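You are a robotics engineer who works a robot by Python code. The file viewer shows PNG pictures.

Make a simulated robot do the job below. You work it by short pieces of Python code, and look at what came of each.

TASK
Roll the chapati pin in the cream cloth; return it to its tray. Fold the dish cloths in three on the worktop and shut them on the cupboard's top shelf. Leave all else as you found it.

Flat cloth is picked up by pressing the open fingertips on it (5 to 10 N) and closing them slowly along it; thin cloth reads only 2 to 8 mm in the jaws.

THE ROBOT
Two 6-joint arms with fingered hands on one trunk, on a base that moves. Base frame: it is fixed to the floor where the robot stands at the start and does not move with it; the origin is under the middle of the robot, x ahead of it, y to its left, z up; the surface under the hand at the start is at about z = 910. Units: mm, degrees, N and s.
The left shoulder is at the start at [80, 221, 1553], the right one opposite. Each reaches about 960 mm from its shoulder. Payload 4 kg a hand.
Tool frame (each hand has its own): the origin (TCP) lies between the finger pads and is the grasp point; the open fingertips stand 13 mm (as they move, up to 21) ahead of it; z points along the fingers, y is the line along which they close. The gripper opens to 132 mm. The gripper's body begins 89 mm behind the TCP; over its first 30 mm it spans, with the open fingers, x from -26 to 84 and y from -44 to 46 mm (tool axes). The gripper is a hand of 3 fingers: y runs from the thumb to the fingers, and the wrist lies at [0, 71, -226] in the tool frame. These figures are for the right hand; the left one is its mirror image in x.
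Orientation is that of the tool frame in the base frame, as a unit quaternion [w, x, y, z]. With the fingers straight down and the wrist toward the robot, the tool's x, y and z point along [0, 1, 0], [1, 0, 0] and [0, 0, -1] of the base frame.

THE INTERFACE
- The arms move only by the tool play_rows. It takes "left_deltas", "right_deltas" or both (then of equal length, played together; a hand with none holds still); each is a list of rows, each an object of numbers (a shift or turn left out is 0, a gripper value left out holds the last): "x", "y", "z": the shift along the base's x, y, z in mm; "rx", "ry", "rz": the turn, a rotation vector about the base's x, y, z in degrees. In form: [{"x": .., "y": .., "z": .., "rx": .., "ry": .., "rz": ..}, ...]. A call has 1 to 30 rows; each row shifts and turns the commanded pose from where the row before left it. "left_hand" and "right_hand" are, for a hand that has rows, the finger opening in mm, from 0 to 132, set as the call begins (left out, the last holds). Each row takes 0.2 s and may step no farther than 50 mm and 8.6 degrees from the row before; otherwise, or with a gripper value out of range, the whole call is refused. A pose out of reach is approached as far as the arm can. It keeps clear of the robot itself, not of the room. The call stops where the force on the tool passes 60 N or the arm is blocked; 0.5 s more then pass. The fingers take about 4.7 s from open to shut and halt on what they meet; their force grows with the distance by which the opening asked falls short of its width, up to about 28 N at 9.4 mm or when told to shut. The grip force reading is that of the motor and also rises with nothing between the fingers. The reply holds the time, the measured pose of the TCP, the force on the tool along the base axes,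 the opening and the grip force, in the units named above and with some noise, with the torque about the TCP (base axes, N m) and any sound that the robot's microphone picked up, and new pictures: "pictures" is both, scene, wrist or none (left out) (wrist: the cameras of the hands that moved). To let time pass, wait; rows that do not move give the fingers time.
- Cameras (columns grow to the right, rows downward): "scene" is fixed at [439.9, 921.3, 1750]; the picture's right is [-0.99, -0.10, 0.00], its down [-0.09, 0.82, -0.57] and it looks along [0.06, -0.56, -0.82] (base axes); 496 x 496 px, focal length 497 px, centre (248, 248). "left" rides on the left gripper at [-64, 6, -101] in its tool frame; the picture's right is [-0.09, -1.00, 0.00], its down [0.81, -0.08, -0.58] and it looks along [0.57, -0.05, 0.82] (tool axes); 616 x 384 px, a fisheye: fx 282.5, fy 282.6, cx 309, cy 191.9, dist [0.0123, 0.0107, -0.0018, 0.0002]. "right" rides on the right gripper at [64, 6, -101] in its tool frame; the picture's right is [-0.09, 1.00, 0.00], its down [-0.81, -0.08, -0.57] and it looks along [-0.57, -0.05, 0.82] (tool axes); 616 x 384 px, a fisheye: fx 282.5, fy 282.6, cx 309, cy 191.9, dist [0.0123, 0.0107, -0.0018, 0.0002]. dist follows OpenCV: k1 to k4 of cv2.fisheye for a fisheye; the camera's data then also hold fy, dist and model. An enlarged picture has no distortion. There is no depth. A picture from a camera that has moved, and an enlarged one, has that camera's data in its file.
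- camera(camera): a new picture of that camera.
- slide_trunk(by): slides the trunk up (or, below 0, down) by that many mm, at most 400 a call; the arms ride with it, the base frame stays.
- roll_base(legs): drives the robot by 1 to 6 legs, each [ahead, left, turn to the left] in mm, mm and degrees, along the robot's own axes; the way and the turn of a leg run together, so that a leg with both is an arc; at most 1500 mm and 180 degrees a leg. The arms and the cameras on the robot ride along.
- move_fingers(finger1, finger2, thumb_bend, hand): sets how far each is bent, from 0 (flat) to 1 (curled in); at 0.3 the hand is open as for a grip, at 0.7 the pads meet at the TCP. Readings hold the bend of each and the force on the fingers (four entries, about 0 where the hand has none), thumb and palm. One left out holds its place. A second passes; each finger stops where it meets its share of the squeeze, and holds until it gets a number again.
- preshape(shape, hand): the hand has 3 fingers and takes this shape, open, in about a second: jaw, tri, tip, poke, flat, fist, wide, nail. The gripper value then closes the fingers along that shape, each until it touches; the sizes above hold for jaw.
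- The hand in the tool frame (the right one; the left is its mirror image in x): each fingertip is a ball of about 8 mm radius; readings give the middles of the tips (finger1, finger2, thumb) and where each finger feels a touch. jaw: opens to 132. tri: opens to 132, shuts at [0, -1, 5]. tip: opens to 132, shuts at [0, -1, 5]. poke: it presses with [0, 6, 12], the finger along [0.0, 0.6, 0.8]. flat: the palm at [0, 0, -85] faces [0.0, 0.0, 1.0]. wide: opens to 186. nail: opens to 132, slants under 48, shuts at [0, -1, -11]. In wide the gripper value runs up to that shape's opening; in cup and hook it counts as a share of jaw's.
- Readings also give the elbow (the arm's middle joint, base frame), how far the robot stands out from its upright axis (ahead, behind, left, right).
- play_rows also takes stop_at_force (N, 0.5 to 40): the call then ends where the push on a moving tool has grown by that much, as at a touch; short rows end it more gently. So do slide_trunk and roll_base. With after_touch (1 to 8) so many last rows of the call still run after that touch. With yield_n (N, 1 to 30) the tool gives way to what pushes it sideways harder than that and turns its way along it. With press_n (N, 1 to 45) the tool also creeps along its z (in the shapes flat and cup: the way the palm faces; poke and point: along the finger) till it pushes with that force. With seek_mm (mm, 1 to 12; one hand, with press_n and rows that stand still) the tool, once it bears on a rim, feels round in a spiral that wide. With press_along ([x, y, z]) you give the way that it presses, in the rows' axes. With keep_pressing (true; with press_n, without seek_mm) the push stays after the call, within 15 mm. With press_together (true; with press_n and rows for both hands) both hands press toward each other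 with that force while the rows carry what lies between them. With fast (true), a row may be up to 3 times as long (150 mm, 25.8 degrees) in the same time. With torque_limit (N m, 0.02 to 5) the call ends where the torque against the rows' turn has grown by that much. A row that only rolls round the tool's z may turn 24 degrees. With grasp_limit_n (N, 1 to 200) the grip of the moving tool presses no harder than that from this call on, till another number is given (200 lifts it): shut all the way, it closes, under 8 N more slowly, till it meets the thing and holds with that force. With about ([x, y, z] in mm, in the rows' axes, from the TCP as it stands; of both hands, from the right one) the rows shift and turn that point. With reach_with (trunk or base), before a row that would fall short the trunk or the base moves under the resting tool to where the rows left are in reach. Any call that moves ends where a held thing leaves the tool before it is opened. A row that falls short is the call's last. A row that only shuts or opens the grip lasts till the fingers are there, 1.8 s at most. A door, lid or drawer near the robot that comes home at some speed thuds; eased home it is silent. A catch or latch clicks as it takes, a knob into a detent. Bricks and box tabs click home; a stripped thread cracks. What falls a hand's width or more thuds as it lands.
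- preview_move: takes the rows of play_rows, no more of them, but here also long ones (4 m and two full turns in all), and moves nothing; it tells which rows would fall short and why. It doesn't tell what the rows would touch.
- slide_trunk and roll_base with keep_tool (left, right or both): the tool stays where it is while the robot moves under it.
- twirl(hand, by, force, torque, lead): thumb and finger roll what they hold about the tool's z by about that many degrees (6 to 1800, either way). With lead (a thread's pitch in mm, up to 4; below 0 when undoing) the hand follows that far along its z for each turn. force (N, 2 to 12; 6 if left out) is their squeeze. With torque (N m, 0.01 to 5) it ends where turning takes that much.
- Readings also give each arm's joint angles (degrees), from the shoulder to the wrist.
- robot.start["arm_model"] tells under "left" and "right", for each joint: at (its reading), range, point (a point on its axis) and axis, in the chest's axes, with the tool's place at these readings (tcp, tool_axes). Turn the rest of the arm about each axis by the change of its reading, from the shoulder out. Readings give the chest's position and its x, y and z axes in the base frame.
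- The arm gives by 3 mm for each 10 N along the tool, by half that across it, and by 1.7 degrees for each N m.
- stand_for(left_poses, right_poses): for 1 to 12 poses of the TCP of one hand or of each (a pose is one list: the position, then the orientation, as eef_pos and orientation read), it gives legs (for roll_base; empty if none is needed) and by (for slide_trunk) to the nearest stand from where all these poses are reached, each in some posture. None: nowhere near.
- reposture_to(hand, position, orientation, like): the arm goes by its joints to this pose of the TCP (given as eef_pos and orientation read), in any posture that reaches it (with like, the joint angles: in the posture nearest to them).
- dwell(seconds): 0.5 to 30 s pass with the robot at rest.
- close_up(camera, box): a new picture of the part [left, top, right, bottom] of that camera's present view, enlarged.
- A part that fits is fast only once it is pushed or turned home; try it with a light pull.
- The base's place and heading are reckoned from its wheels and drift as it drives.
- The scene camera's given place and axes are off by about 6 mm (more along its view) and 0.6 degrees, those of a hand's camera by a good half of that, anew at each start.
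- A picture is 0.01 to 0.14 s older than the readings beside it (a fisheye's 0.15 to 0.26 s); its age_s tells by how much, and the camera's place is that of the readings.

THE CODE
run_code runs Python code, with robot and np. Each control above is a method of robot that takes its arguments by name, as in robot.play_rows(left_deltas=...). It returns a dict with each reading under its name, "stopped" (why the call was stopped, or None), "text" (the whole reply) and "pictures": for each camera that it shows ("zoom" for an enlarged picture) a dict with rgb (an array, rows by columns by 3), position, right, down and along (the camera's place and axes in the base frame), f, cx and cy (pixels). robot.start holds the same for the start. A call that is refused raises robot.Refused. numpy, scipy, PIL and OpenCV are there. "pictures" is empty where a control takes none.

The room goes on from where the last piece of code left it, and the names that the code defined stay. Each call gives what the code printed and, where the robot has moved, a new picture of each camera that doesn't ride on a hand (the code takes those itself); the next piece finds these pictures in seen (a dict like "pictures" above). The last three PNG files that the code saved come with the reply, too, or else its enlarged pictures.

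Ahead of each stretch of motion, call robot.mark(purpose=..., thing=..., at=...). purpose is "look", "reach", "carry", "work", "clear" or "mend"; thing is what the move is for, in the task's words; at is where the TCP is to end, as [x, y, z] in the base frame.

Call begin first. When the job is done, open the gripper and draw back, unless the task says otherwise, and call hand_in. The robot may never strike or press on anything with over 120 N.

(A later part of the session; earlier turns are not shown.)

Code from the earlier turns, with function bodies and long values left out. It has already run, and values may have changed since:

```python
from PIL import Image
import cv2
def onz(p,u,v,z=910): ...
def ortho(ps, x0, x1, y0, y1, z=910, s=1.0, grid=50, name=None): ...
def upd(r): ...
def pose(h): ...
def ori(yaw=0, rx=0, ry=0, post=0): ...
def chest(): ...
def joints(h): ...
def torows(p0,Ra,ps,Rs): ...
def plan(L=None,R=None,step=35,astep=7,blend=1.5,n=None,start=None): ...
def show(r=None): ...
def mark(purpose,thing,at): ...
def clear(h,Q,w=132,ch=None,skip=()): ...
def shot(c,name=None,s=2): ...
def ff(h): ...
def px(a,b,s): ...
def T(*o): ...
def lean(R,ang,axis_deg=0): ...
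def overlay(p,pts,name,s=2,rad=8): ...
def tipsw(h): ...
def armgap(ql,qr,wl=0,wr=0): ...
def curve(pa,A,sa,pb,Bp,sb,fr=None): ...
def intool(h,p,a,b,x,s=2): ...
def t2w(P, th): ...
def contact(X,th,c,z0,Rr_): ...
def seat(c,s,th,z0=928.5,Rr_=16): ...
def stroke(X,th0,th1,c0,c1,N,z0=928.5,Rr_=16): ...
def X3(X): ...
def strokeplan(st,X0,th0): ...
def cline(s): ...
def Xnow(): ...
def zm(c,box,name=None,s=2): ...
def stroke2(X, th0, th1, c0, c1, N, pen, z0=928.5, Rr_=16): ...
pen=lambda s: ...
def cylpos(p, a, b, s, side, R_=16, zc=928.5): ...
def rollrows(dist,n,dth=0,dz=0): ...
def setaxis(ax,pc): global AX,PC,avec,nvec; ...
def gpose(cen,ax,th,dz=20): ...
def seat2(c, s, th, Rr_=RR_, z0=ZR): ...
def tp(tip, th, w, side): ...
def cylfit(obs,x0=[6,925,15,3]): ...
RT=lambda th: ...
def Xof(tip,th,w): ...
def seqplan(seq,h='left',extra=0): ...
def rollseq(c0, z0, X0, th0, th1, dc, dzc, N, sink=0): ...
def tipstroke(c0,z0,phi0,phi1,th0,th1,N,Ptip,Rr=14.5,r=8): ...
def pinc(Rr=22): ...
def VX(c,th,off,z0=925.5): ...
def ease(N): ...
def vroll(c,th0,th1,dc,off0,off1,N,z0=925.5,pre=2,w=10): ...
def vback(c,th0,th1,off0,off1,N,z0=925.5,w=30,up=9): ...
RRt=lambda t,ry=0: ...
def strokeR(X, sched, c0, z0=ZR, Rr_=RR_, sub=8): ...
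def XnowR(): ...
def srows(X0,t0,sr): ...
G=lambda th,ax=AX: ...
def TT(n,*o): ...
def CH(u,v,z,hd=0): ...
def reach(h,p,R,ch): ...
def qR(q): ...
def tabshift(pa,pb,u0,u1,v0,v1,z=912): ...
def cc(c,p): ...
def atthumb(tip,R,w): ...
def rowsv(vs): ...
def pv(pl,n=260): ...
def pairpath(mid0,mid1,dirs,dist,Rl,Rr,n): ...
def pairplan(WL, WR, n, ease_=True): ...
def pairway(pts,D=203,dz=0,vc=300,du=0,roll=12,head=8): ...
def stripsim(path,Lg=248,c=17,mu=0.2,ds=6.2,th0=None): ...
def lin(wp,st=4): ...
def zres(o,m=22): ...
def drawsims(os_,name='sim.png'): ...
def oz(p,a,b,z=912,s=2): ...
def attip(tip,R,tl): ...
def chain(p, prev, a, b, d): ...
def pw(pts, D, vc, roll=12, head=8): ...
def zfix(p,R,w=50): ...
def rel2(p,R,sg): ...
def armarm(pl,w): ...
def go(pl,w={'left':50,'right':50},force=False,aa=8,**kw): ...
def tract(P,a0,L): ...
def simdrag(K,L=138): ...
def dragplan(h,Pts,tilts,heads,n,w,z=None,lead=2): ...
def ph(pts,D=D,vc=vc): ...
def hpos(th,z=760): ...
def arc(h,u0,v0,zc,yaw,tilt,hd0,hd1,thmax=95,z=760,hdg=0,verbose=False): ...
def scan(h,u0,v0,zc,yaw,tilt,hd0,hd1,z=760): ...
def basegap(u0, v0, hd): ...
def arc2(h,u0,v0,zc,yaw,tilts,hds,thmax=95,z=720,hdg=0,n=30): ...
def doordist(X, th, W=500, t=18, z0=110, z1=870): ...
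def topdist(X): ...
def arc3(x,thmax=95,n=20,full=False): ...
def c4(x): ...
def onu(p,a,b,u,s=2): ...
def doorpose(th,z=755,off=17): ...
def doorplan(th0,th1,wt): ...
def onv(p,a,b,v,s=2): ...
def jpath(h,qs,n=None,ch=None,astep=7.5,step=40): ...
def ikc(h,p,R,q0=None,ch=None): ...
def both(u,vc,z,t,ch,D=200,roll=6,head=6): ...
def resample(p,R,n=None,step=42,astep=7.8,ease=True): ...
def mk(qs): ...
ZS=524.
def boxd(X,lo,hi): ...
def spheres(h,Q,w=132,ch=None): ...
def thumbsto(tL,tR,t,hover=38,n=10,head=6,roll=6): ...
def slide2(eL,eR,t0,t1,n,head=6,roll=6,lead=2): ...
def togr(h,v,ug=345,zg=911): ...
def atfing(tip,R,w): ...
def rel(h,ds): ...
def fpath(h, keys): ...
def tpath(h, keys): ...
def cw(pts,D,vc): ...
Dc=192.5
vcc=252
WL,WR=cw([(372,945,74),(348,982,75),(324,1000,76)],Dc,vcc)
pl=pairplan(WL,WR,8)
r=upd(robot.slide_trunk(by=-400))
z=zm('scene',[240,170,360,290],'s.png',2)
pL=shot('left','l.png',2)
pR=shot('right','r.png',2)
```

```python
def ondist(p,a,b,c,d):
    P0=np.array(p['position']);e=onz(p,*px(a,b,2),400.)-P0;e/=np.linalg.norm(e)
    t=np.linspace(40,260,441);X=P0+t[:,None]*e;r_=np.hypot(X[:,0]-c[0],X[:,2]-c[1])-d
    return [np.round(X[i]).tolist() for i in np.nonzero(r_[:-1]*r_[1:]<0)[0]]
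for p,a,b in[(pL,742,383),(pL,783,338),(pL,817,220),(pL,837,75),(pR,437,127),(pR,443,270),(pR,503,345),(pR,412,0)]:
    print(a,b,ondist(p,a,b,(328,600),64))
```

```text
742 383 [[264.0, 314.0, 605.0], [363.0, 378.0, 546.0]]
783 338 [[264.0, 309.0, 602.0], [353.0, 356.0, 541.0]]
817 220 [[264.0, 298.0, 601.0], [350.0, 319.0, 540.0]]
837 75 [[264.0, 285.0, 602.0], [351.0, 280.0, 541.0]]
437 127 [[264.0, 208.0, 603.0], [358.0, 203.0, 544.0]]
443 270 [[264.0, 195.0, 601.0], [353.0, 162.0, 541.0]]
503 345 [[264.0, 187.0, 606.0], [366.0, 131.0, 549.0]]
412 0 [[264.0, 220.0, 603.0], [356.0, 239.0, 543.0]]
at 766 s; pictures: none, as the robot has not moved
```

```python
def carry_in(uf,D,vc,tend=55,zend=26):
    u0_=pose('left')[0][0];ue=uf+52;n=int(np.ceil((ue-u0_)/40))+2
    w=np.array([.35,.75]+[1]*(n-4)+[.7,.3]);f=np.cumsum(w)/w.sum();z0=pose('left')[0][2]
    keys=[(u0_+(ue-u0_)*x,z0+(ZS+86-z0)*min(1,x*(ue-u0_)/90)-10*max(0,x-.8)/.2,76+2*x,x) for x in f]
    keys+=[(uf+51,ZS+68,78,1),(uf+45,ZS+60,78,1),(uf+36,ZS+54,77,1),(uf+26,ZS+48,75,1),(uf+16,ZS+42,71,1),(uf+8,ZS+36,66,1),(uf+3,ZS+30,60,1),(uf,ZS+zend,tend,1)]
    pl={}
    for h,sg in(('left',1),('right',-1)):
        p0,R0_=pose(h);ps_=np.array([(u,p0[1]+(vc+sg*D/2-p0[1])*x,z) for u,z,t,x in keys]);Rs=np.array([ori(0,0,-t,-sg*4) for u,z,t,x in keys])
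        pl[h]=dict(ps=ps_,Rs=Rs,rows=torows(p0,R0_,ps_,Rs))
    return pl
pl=carry_in(712,192.5,258)
mark('carry','purple dish cloth',pl['left']['ps'][-1])
r=go(pl,w={'left':2,'right':2})
if r is not None:
    ff('left');ff('right')
    pL=shot('left','l.png',2);pR=shot('right','r.png',2)
```

```text
left rows 22 maxerr 0.2 margin [101.  35.  11. 162.  35. 168.] qend [ -2.  39.  56.   1. -80.  -3.] dq 11 minelbow z 636 minwrist z 698
right rows 22 maxerr 0.1 margin [ 58.  50.  21. 139.  31. 130.] qend [-19.  48.  40.  -4. -73.  16.] dq 12 minelbow z 635 minwrist z 698
left {'top': 62, 'rail': 52, 'shelf': 6, 'wallR': 240, 'wallL': 48, 'door': 47, 'wok': 358, 'wokh': 579, 'hob': 368, 'tray': 117}
right {'top': 62, 'rail': 52, 'shelf': 6, 'wallR': 19, 'wallL': 247, 'door': 252, 'wok': 212, 'wokh': 321, 'hob': 177, 'tray': 278}
arm-arm 32 (np.int64(21), np.int64(6), np.int64(6))
left [712.3 354.2 549.2] z [0.82, -0.06, -0.57] y [0.57, -0.04, 0.82] F [-2.4 -2.1  2.4] w 0.0 gf 28.4 q [ -2.  38.  59.   1. -81.  -2.]
right [712.7 161.8 548.6] z [0.82, 0.05, -0.57] y [0.57, 0.04, 0.82] F [-0.2 -1.9 -3.5] w 0.0 gf 28.5 q [-19.  46.  44.  -4. -75.  16.]
t 772.0 chest [-112.9  161.5 1012.2] {}
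left ff [0.0, 0.0, 0.0, 0.0, 0.0, 0.0] tips [[-11.7, 6.2, 6.6], [12.4, 7.1, 4.9], [0.4, -5.1, 3.6]] bend [0.71, 0.7, 0.7]
right ff [0.0, 0.0, 0.0, 0.0, 0.0, 0.0] tips [[11.9, 6.3, 6.3], [-11.9, 8.7, 6.1], [-0.4, -4.9, 4.6]] bend [0.7, 0.69, 0.7]
at 772 s; pictures: scene, l.png, r.png
```

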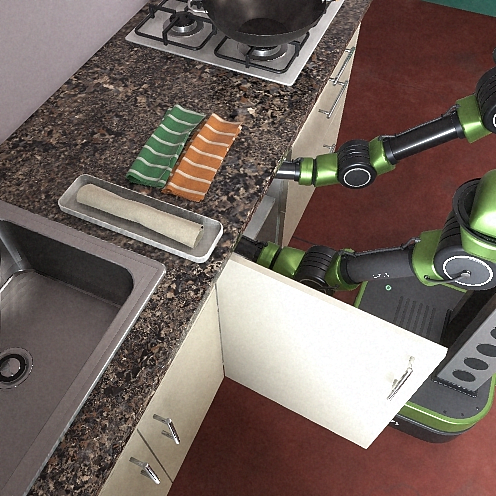

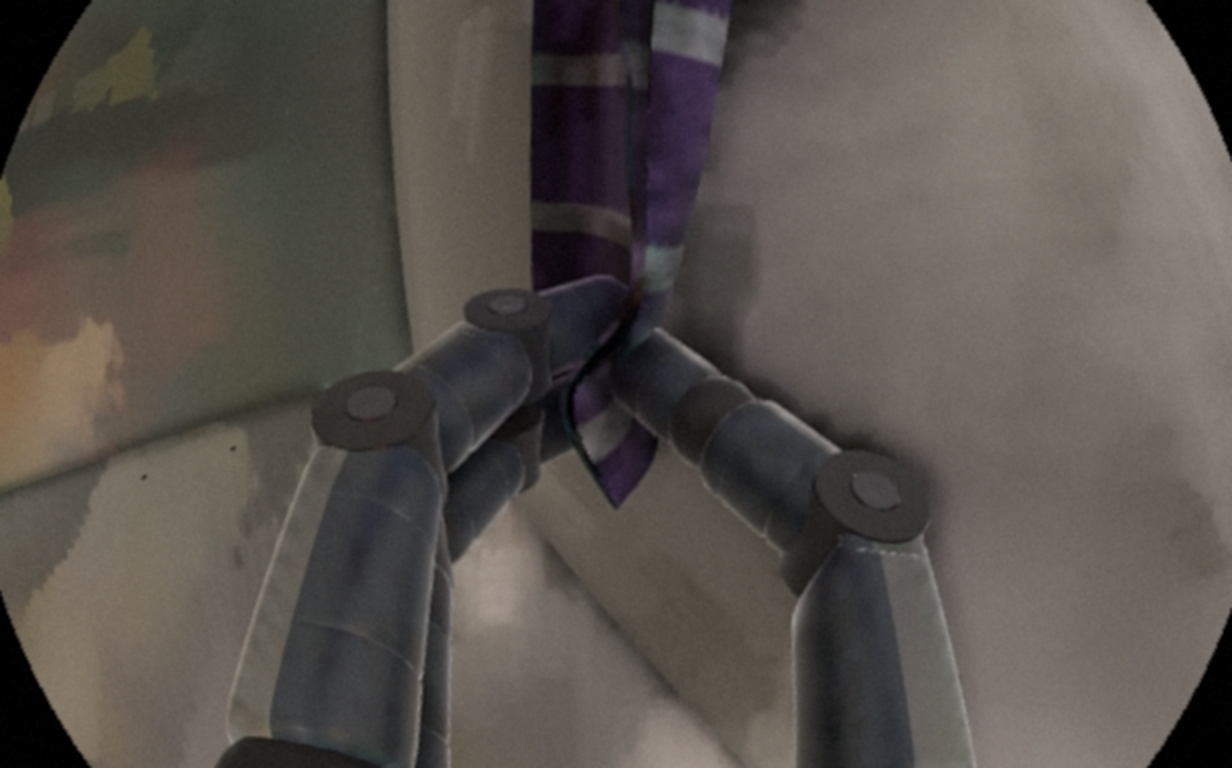

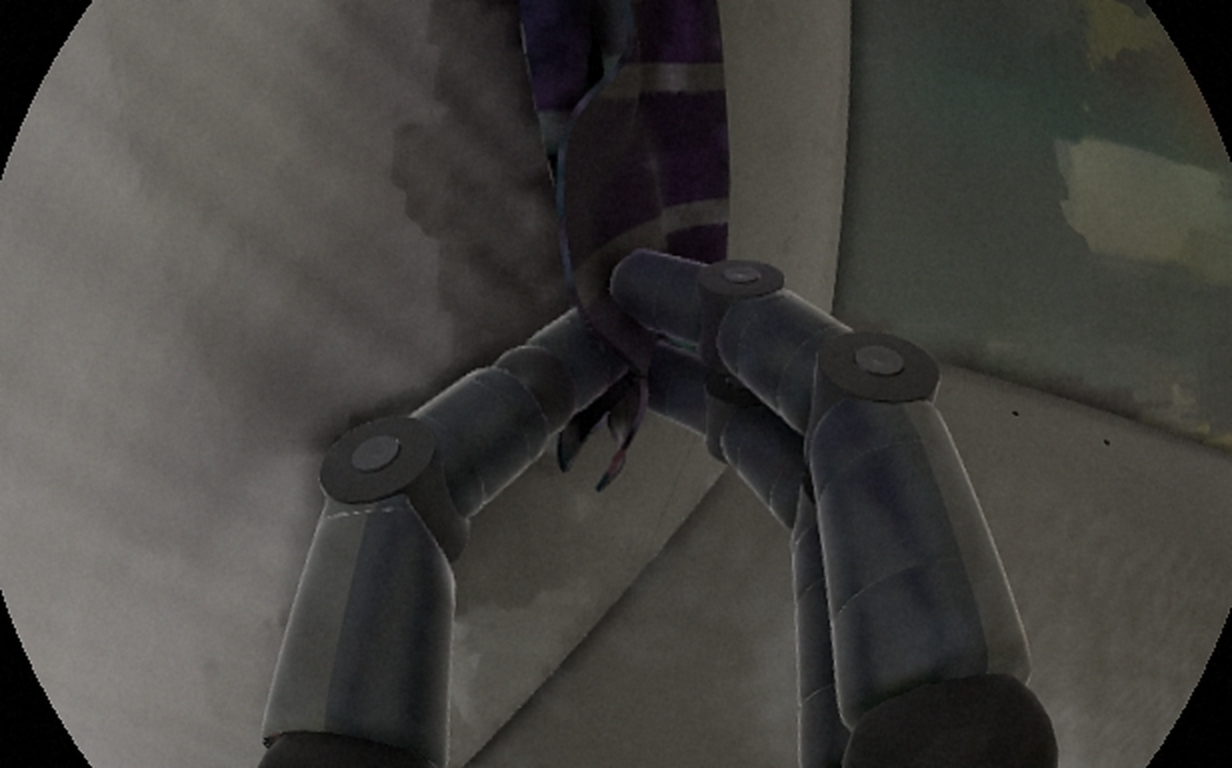

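```python
def side_out(dL,dR,yawout=14,up=5,t=53):
    f=np.array([0,0,0,.08,.3,.58,.85,1]);g=np.array([.4,.75,1,1,1,1,1,1]);pl={}
    for h,sg,d in(('left',1,dL),('right',-1,dR)):
        p0,R0_=pose(h)
        ps_=np.array([p0+[4*y-5*x,sg*d*x,up*y] for x,y in zip(f,g)]);Rs=np.array([ori(0,0,-(55+(t-55)*y),sg*(-4+yawout*x)) for x,y in zip(f,g)])
        pl[h]=dict(ps=ps_,Rs=Rs,rows=torows(p0,R0_,ps_,Rs))
    return pl
pl=side_out(48,52,up=4)
mark('clear','purple dish cloth',pl['left']['ps'][-1])
r=go(pl,w={'left':18,'right':18},lh=18,rh=18)
def bright(p,name,g=0.6):
    im=(255*(p['rgb']/255.)**g).astype(np.uint8);Image.fromarray(cv2.resize(im,None,fx=2,fy=2,interpolation=cv2.INTER_CUBIC)).save(name)
if r is not None:
    pL=shot('left');pR=shot('right');bright(pL,'l.png');bright(pR,'r.png')
```

```text
left rows 8 maxerr 0.2 margin [105.  83.  52. 162.  32. 162.] qend [ -1.  40.  56.  -2. -83.  10.] dq 4 minelbow z 747 minwrist z 740
right rows 8 maxerr 0.1 margin [ 88.  74.  35. 158.  37. 144.] qend [-17.  47.  43.  -6. -78.  28.] dq 4 minelbow z 785 minwrist z 740
left {'top': 54, 'rail': 47, 'shelf': 1, 'wallR': 241, 'wallL': 38, 'door': 42, 'wok': 352, 'wokh': 580, 'hob': 364, 'tray': 103}
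right {'top': 54, 'rail': 47, 'shelf': 1, 'wallR': 6, 'wallL': 247, 'door': 293, 'wok': 196, 'wokh': 313, 'hob': 164, 'tray': 274}
arm-arm 32 (np.int64(2), np.int64(6), np.int64(6))
left [711.2 401.9 552.5] z [0.78, 0.13, -0.61] y [0.6, 0.1, 0.8] F [-2.2 -2.5  3. ] w 17.9 gf 0.1 q [ -1.  40.  57.  -2. -84.  10.]
right [711.1 109.8 552.9] z [0.78, -0.14, -0.61] y [0.6, -0.1, 0.8] F [ 0.6 -1.2 -3.7] w 18.4 gf 0.1 q [-17.  46.  45.  -6. -80.  28.]
t 774.1 chest [-112.9  161.5 1012.2] {}
at 774 s; pictures: scene, l.png, r.png
```

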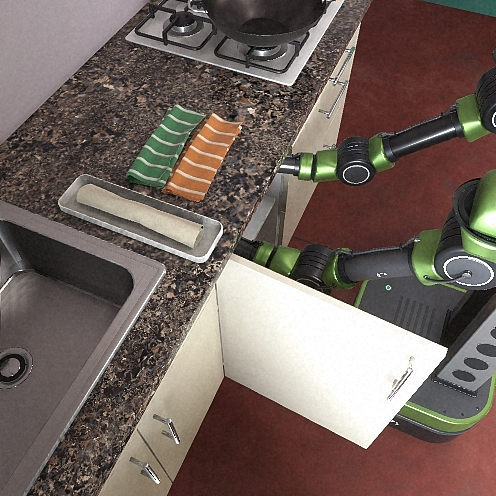

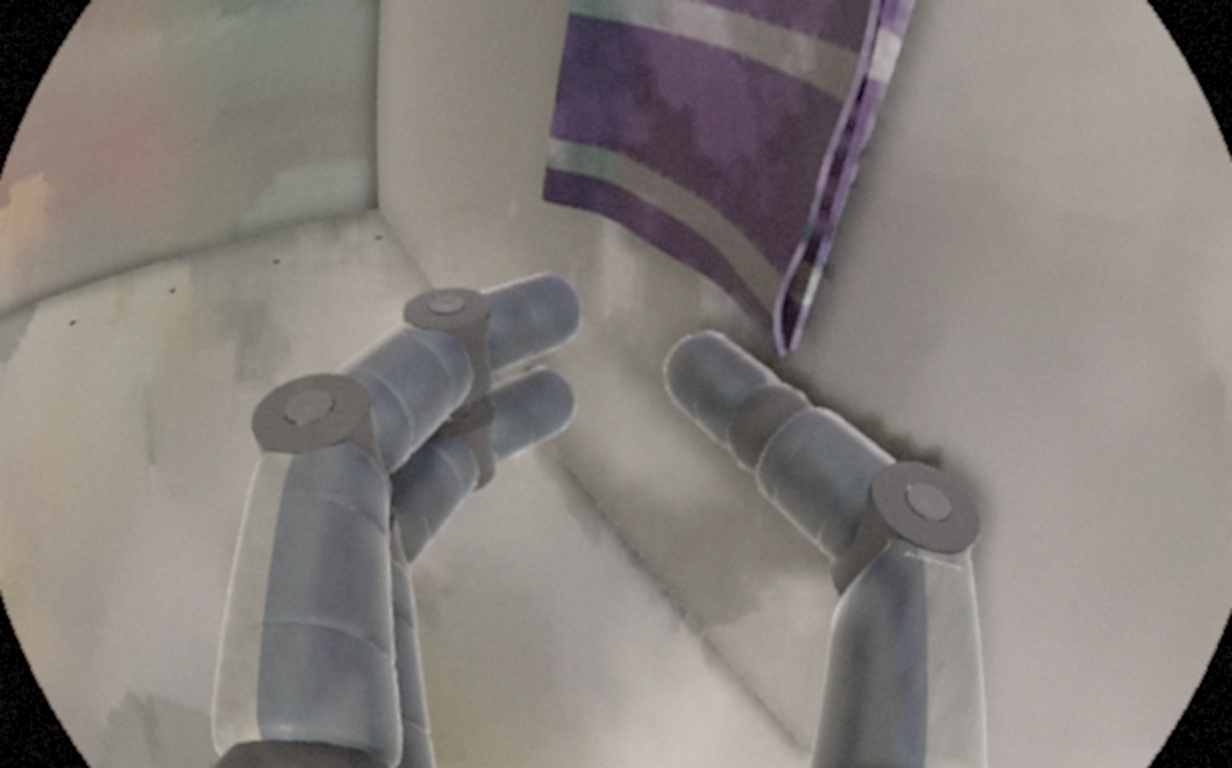

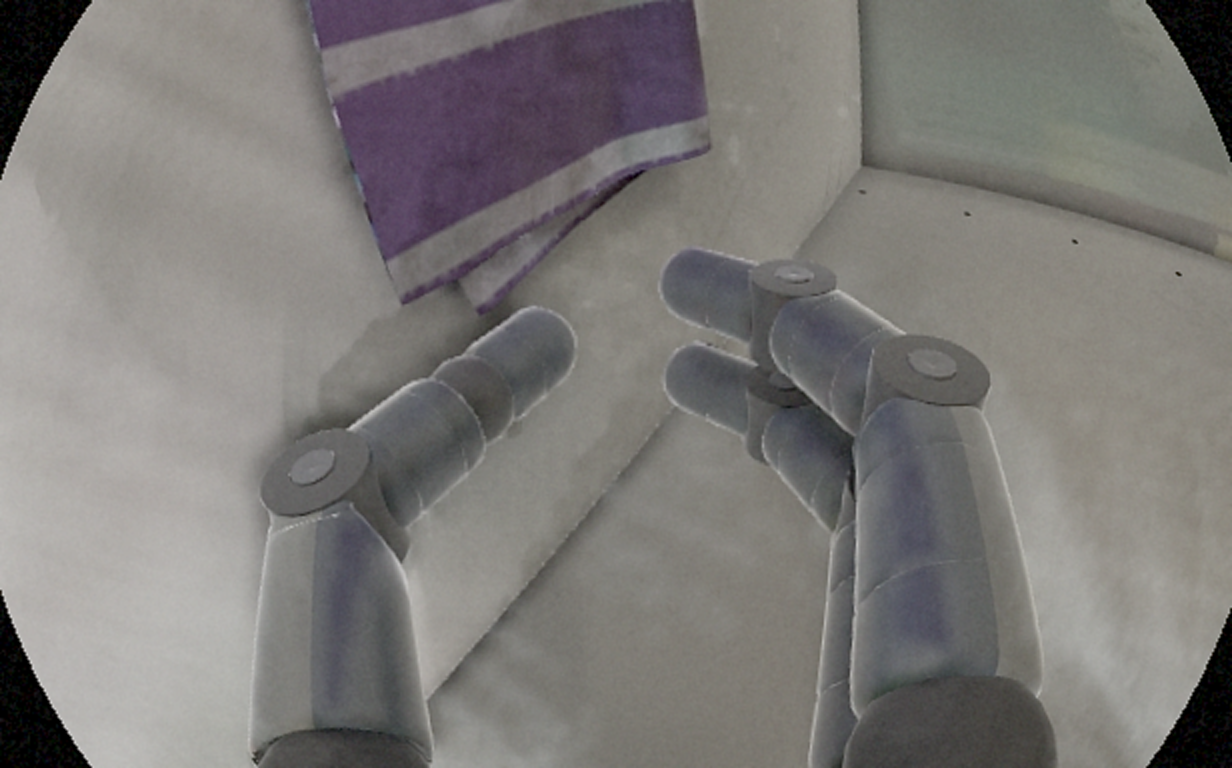

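```python
def out_plan(vL=349,vR=153,t=68):
    pl0,Rl0=pose('left');pr0,Rr0=pose('right');u=pl0[0]
    L=[(pl0+[-22,0,20],Rl0,18),(np.array([max(u-130,400),vL+14,592]),ori(4,0,-62,-2),40),(np.array([325,vL,600.]),ori(6,0,-t,-6),44)]
    R=[(pr0+[-22,0,20],Rr0,18),(np.array([max(u-130,400),vR-4,592]),ori(-4,0,-62,2),40),(np.array([325,vR,600.]),ori(-6,0,-t,6),44)]
    return plan(L=L,R=R)
pl=out_plan()
mark('clear','purple dish cloth',pl['left']['ps'][-1])
r=go(pl,w={'left':22,'right':22},lh=22,rh=22)
if r is not None:
    pL=shot('left');pR=shot('right');zl=zm('left',[210,0,350,140]);zr=zm('right',[270,0,410,140]);bright(zl,'zl.png',0.7);bright(zr,'zr.png',0.7)
    ortho([pL,pR],460,860,20,500,z=ZS+6,s=2,grid=50,name='o.png')
```

```text
left rows 12 maxerr 0.0 margin [105.  37.   7. 158.  22. 162.] qend [ -2. -29. 140.   6. -82.  -0.] dq 12 minelbow z 636 minwrist z 750
right rows 12 maxerr 0.1 margin [ 61.  50.  16. 149.  23. 131.] qend [-46. -16. 131. -15. -90.  41.] dq 13 minelbow z 636 minwrist z 750
left {'top': 34, 'rail': 20, 'shelf': 6, 'wallR': 247, 'wallL': 38, 'door': 42, 'wok': 357, 'wokh': 570, 'hob': 370, 'tray': 86}
right {'top': 34, 'rail': 20, 'shelf': 6, 'wallR': 6, 'wallL': 258, 'door': 260, 'wok': 182, 'wokh': 320, 'hob': 152, 'tray': 280}
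arm-arm 45 (np.int64(11), np.int64(6), np.int64(6))
left [324.6 349.7 601.1] z [0.92, -0.09, -0.38] y [0.38, 0.06, 0.92] F [-1.7 -2.9  2. ] w 21.4 gf 0.0 q [ -3. -30. 140.   5. -83.   1.]
right [325.3 153.  600.6] z [0.92, 0.09, -0.37] y [0.38, -0.07, 0.92] F [ 0.7 -2.5 -4.3] w 21.9 gf 0.1 q [-46. -16. 131. -15. -90.  41.]
t 777.7 chest [-116.2  161.2 1012.2] {}
at 778 s; pictures: scene, zl.png, zr.png, o.png
```

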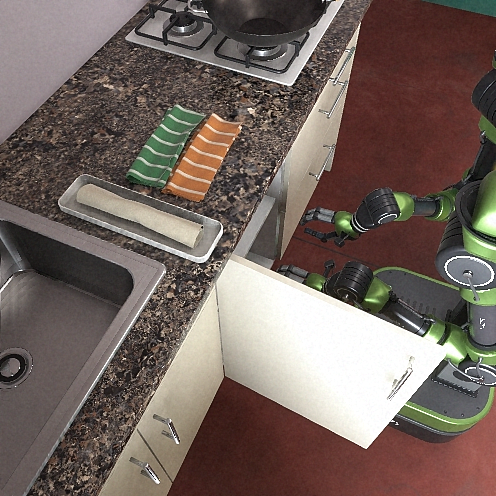

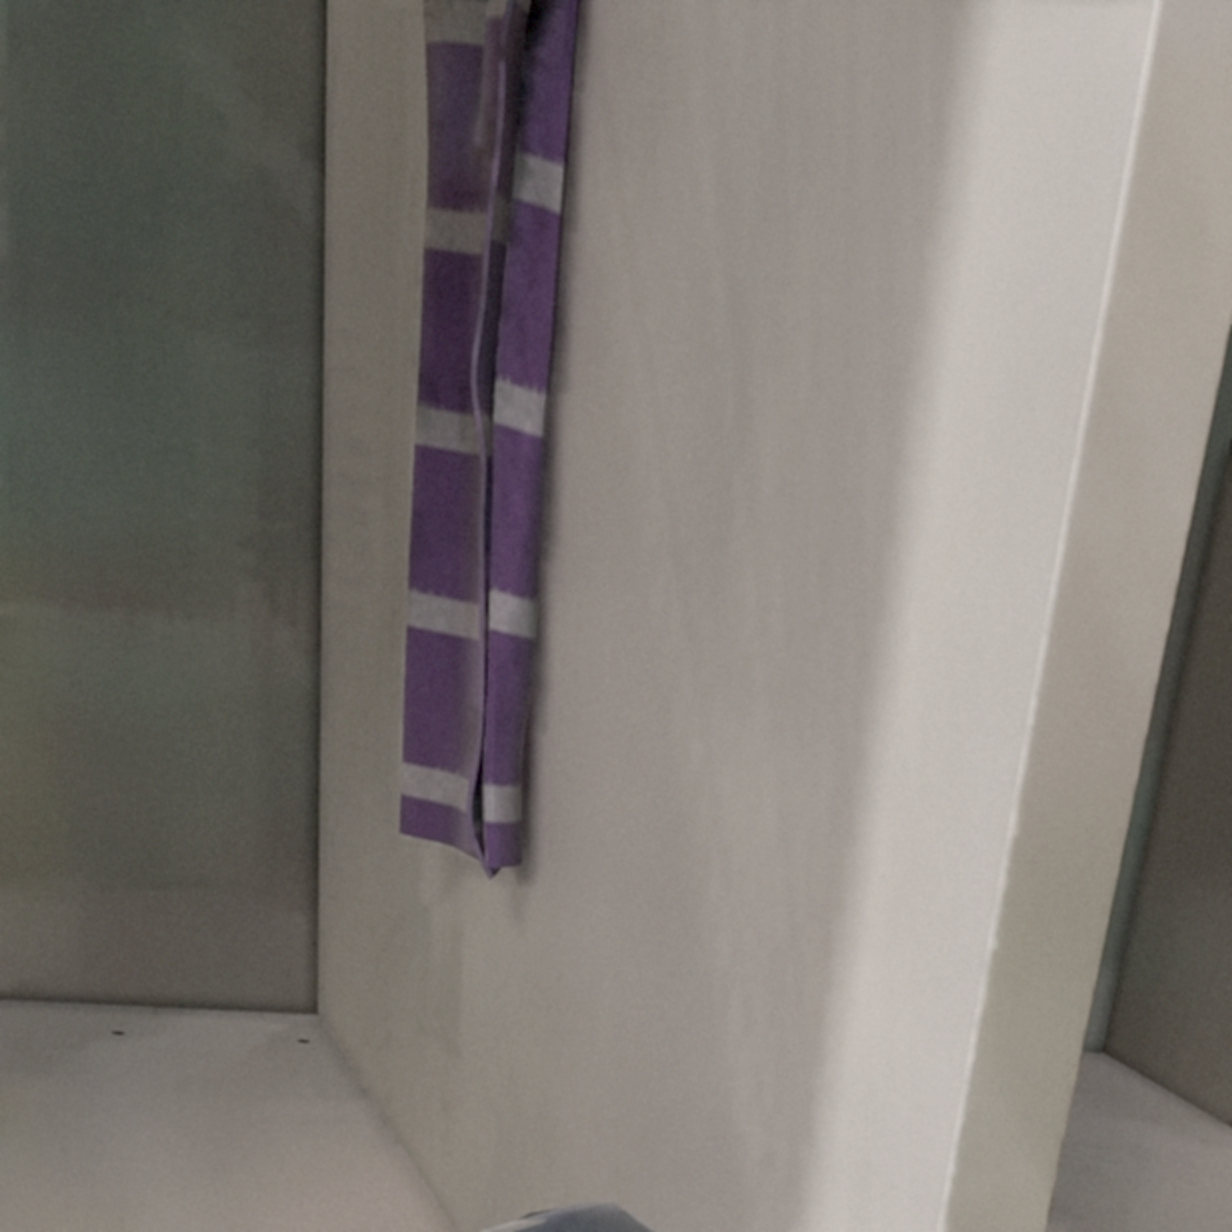

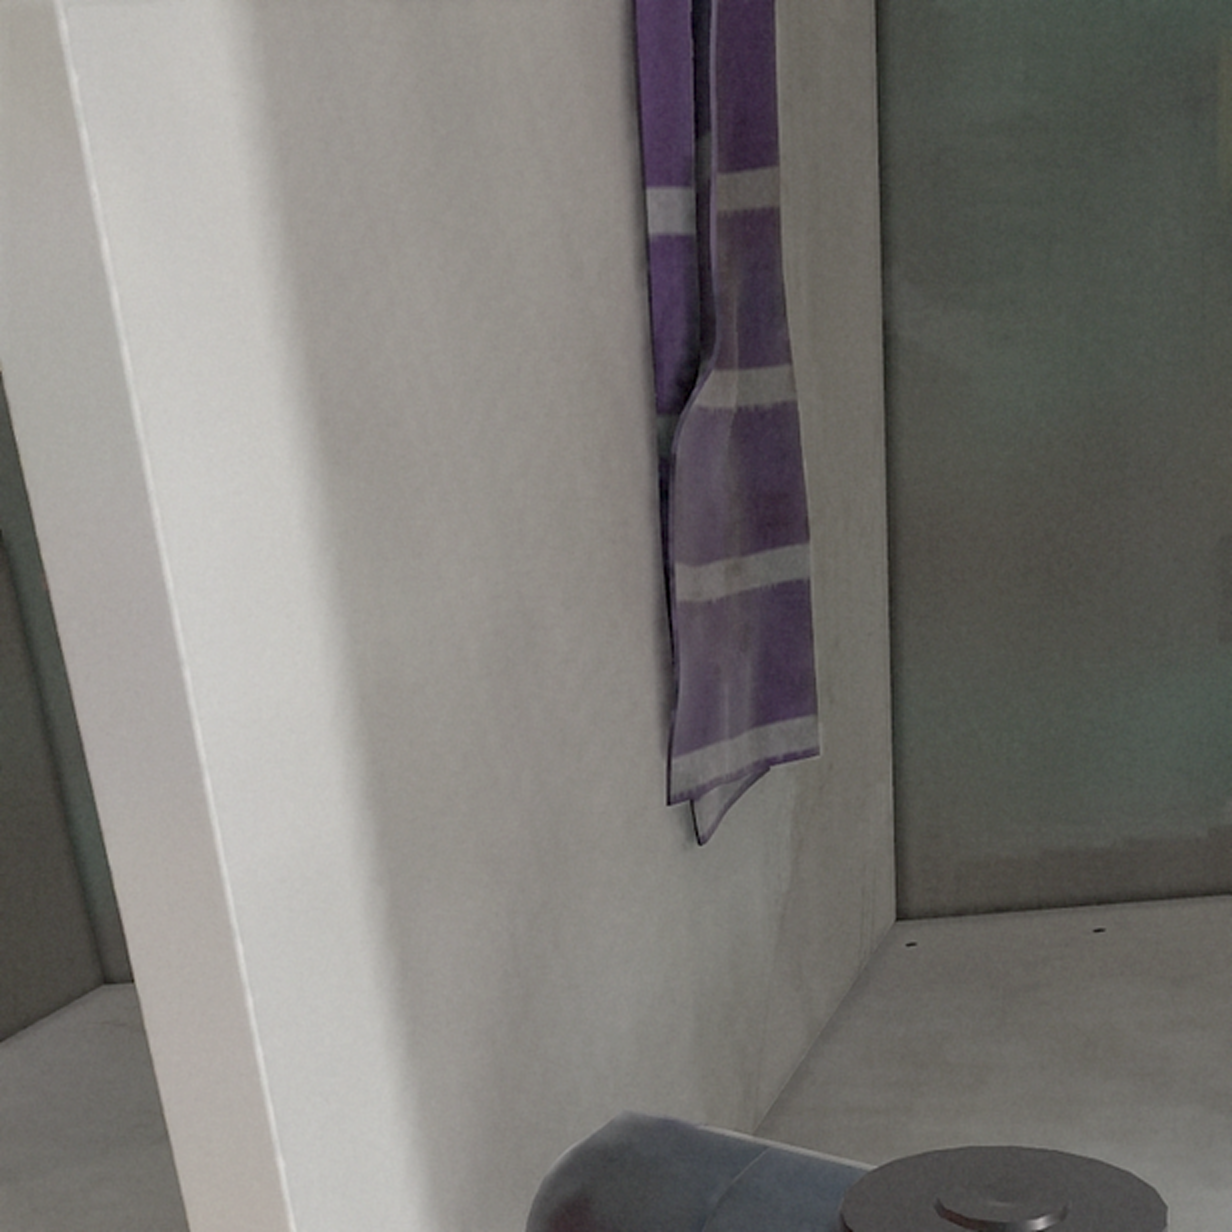

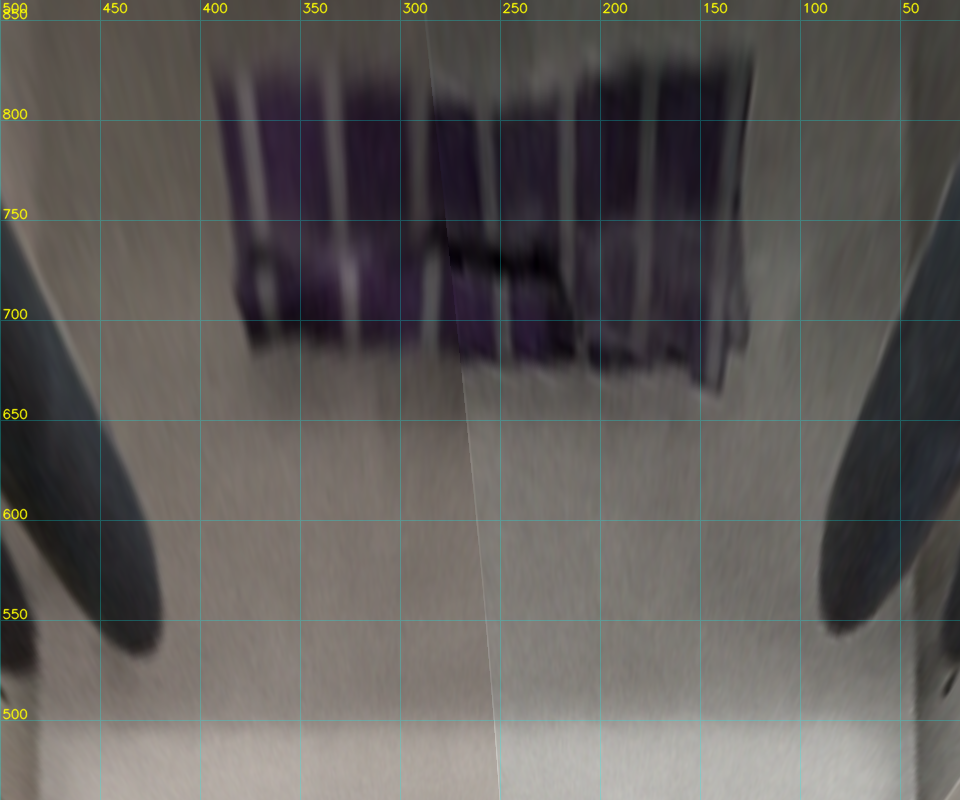

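```python
mark('reach','orange dish cloth',(325,350,1000))
r=upd(robot.slide_trunk(by=400));show(r)
pS=shot('scene');z=zm('scene',[115,90,255,220],'s.png',2)
ortho([z],480,740,140,460,z=918,s=3.2,grid=20,name='o.png')
```

```text
left [ 324.5  349.6 1000.4] z [0.92, -0.09, -0.38] y [0.38, 0.06, 0.92] F [-2.4 -2.8  1.4] w 21.4 gf 0.0 q [ -3. -30. 140.   5. -83.   1.]
right [325.3 152.6 999.4] z [0.92, 0.09, -0.37] y [0.38, -0.07, 0.92] F [ 0.3 -2.2 -4.6] w 21.9 gf 0.1 q [-46. -16. 131. -15. -90.  41.]
t 782.9 chest [-116.1  161.2 1411.9] {}
at 783 s; pictures: scene, s.png, o.png
```

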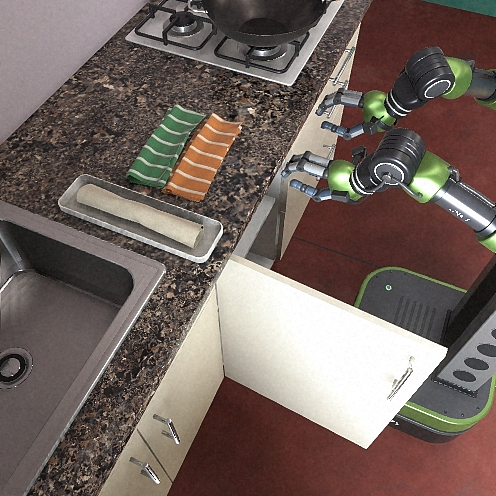

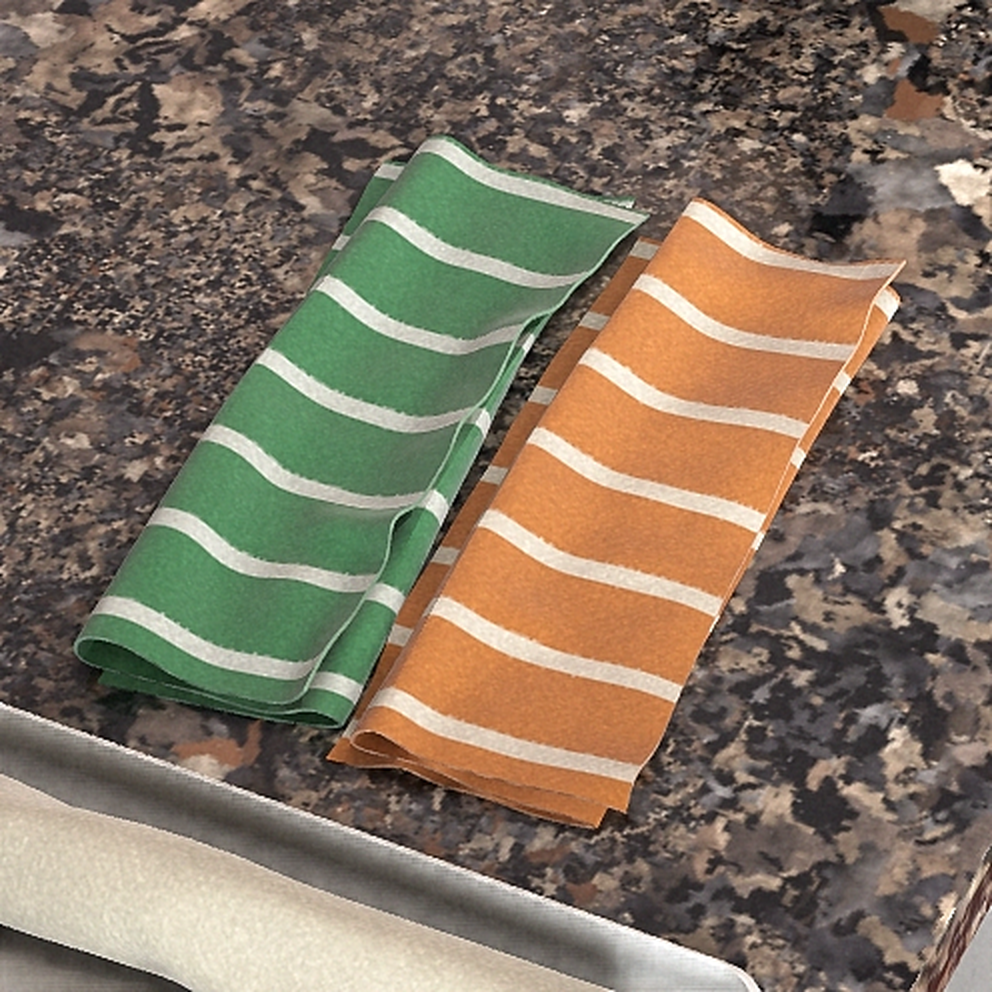

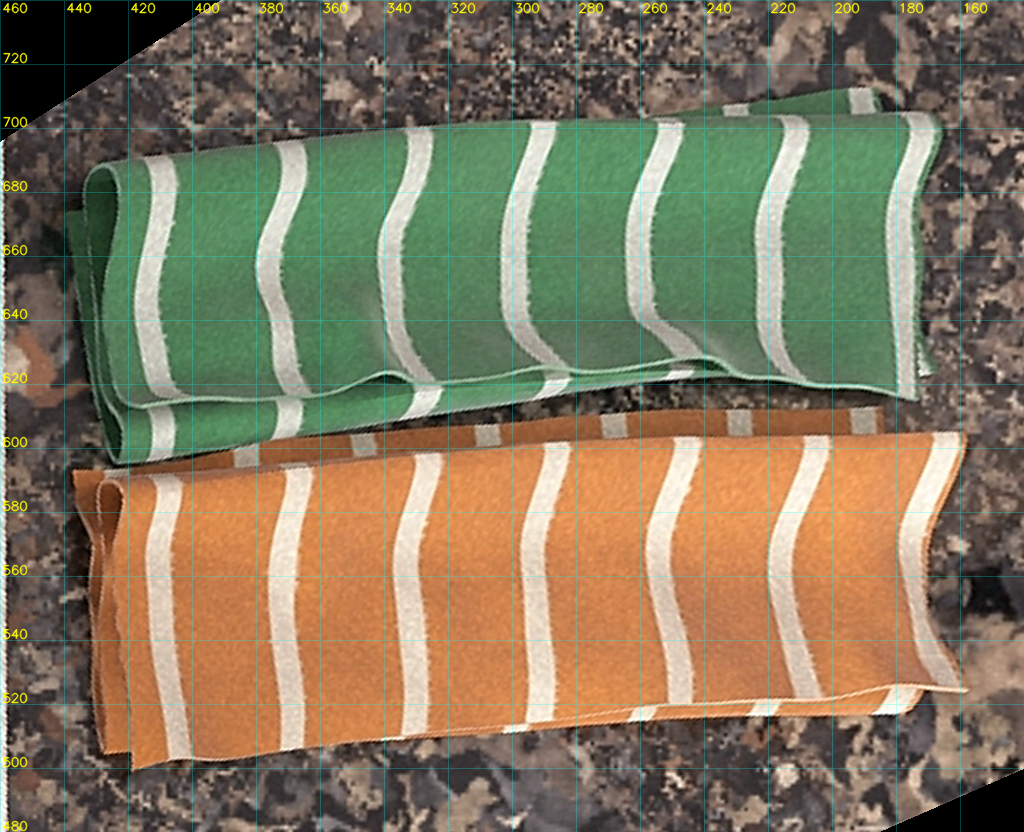

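```python
pl=thumbsto((533,402,920.8),(543,200,921.2),43)
mark('reach','orange dish cloth',pl['left']['ps'][-1])
r=go(pl,w={'left':22,'right':22})
if r is not None:
    print(tipsw('left')[2],tipsw('right')[2])
    pL=shot('left','l.png',2);pR=shot('right','r.png',2)
```

```text
left rows 12 maxerr 0.0 margin [102.  39.   9. 157.   7. 167.] qend [   4.   18.   92.    5. -108.   -5.] dq 7 minelbow z 1036 minwrist z 1150
right rows 12 maxerr 0.0 margin [ 63.  52.  18. 151.  14. 133.] qend [ -26.   28.   77.    3. -101.   25.] dq 8 minelbow z 1035 minwrist z 1150
left {'top': 0, 'rail': 32, 'shelf': 388, 'wallR': 325, 'wallL': 89, 'door': 105, 'wok': 325, 'wokh': 511, 'hob': 373, 'tray': 39}
right {'top': 0, 'rail': 33, 'shelf': 388, 'wallR': 161, 'wallL': 254, 'door': 263, 'wok': 146, 'wokh': 264, 'hob': 196, 'tray': 202}
arm-arm 46 (np.int64(0), np.int64(6), np.int64(6))
left [546.3 403.1 937.7] z [0.68, -0.07, -0.73] y [0.73, 0.03, 0.68] F [-2.8 -1.8  4.2] w 21.9 gf 0.1 q [   4.   17.   94.    5. -108.   -5.]
right [555.8 199.8 938.3] z [0.67, 0.08, -0.73] y [0.74, -0.02, 0.68] F [ 0.3 -1.4 -2.9] w 21.9 gf 0.0 q [ -26.   27.   79.    3. -102.   25.]
t 786.4 chest [-113.   162.  1411.7] {}
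[534.3 402.5 920.9] [543.5 200.6 922.1]
at 787 s; pictures: scene, l.png, r.png
```

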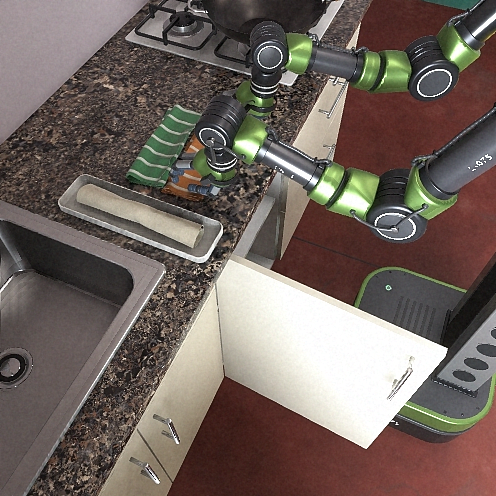

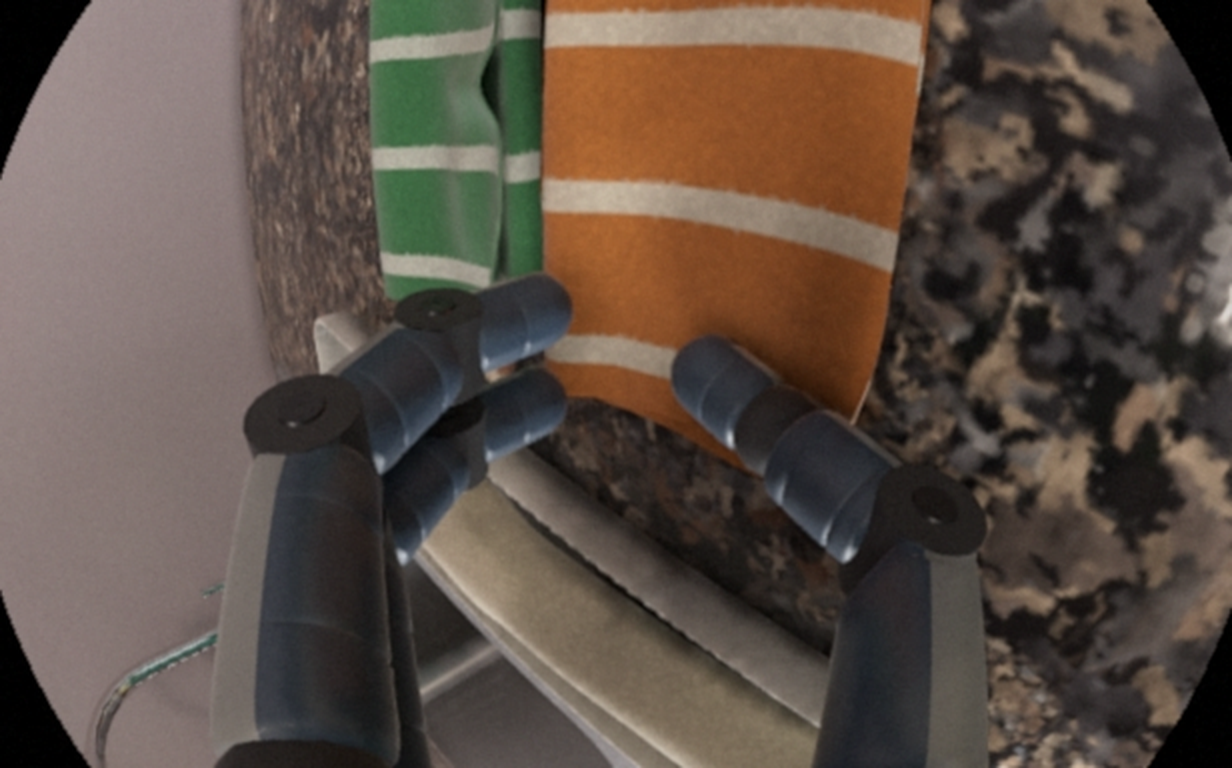

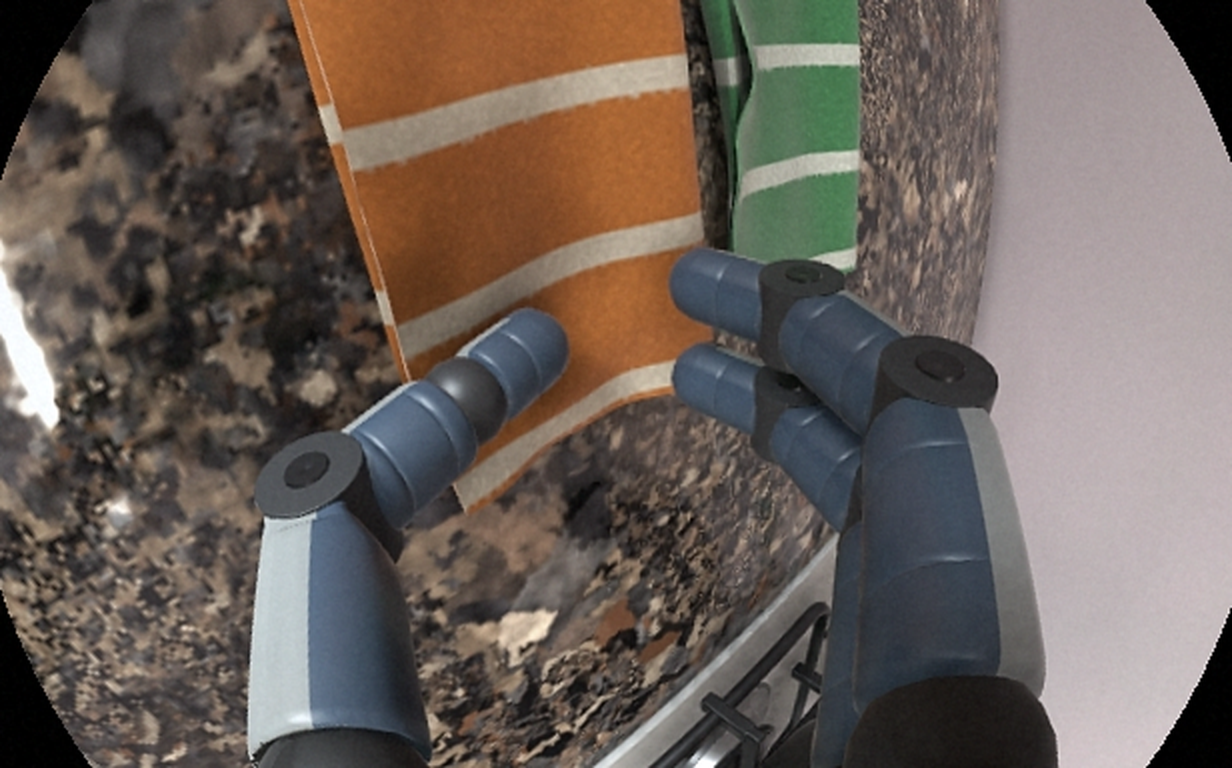

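```python
pl=slide2((409,358),(406,156),43,48,13,lead=2)
pl['left']['rows'][0]['z']=pl['left']['rows'][0].get('z',0)-1.2
mark('carry','orange dish cloth',pl['left']['ps'][-1])
r=go(pl,w={'left':22,'right':22},press_n=8,press_along=[0,0,-1])
if r is not None:
    print(tipsw('left')[2],tipsw('right')[2])
    pS=shot('scene');z=zm('scene',[190,95,330,225],'s.png',2);pL=shot('left','l.png',2);pR=shot('right','r.png',2)
```

```text
left rows 13 maxerr 0.2 margin [103.  62.  29. 159.   6. 167.] qend [  -1.   -4.  118.    5. -107.    0.] dq 3 minelbow z 1035 minwrist z 1142
right rows 13 maxerr 0.1 margin [ 77.  69.  36. 161.  10. 143.] qend [ -30.    3.  111.    0. -105.   29.] dq 4 minelbow z 1039 minwrist z 1143
left {'top': 0, 'rail': 32, 'shelf': 388, 'wallR': 297, 'wallL': 89, 'door': 105, 'wok': 324, 'wokh': 493, 'hob': 359, 'tray': 39}
right {'top': 1, 'rail': 33, 'shelf': 389, 'wallR': 124, 'wallL': 254, 'door': 263, 'wok': 146, 'wokh': 264, 'hob': 188, 'tray': 202}
arm-arm 47 (np.int64(0), np.int64(6), np.int64(6))
left [419.7 359.4 937.6] z [0.74, -0.08, -0.67] y [0.67, 0.03, 0.74] F [-0.6 -1.5  9.5] w 19.7 gf 0.1 q [  -1.   -4.  118.    5. -107.    1.]
right [417.8 154.7 938.3] z [0.75, 0.08, -0.66] y [0.67, -0.04, 0.75] F [ 4.5 -0.  13.4] w 21.4 gf 0.1 q [ -30.    3.  111.    0. -104.   29.]
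t 789.7 chest [-116.2  161.6 1411.8] {}
[409.6 358.1 921. ] [407.2 155.8 920.9]
at 790 s; pictures: scene, s.png, l.png, r.png
```

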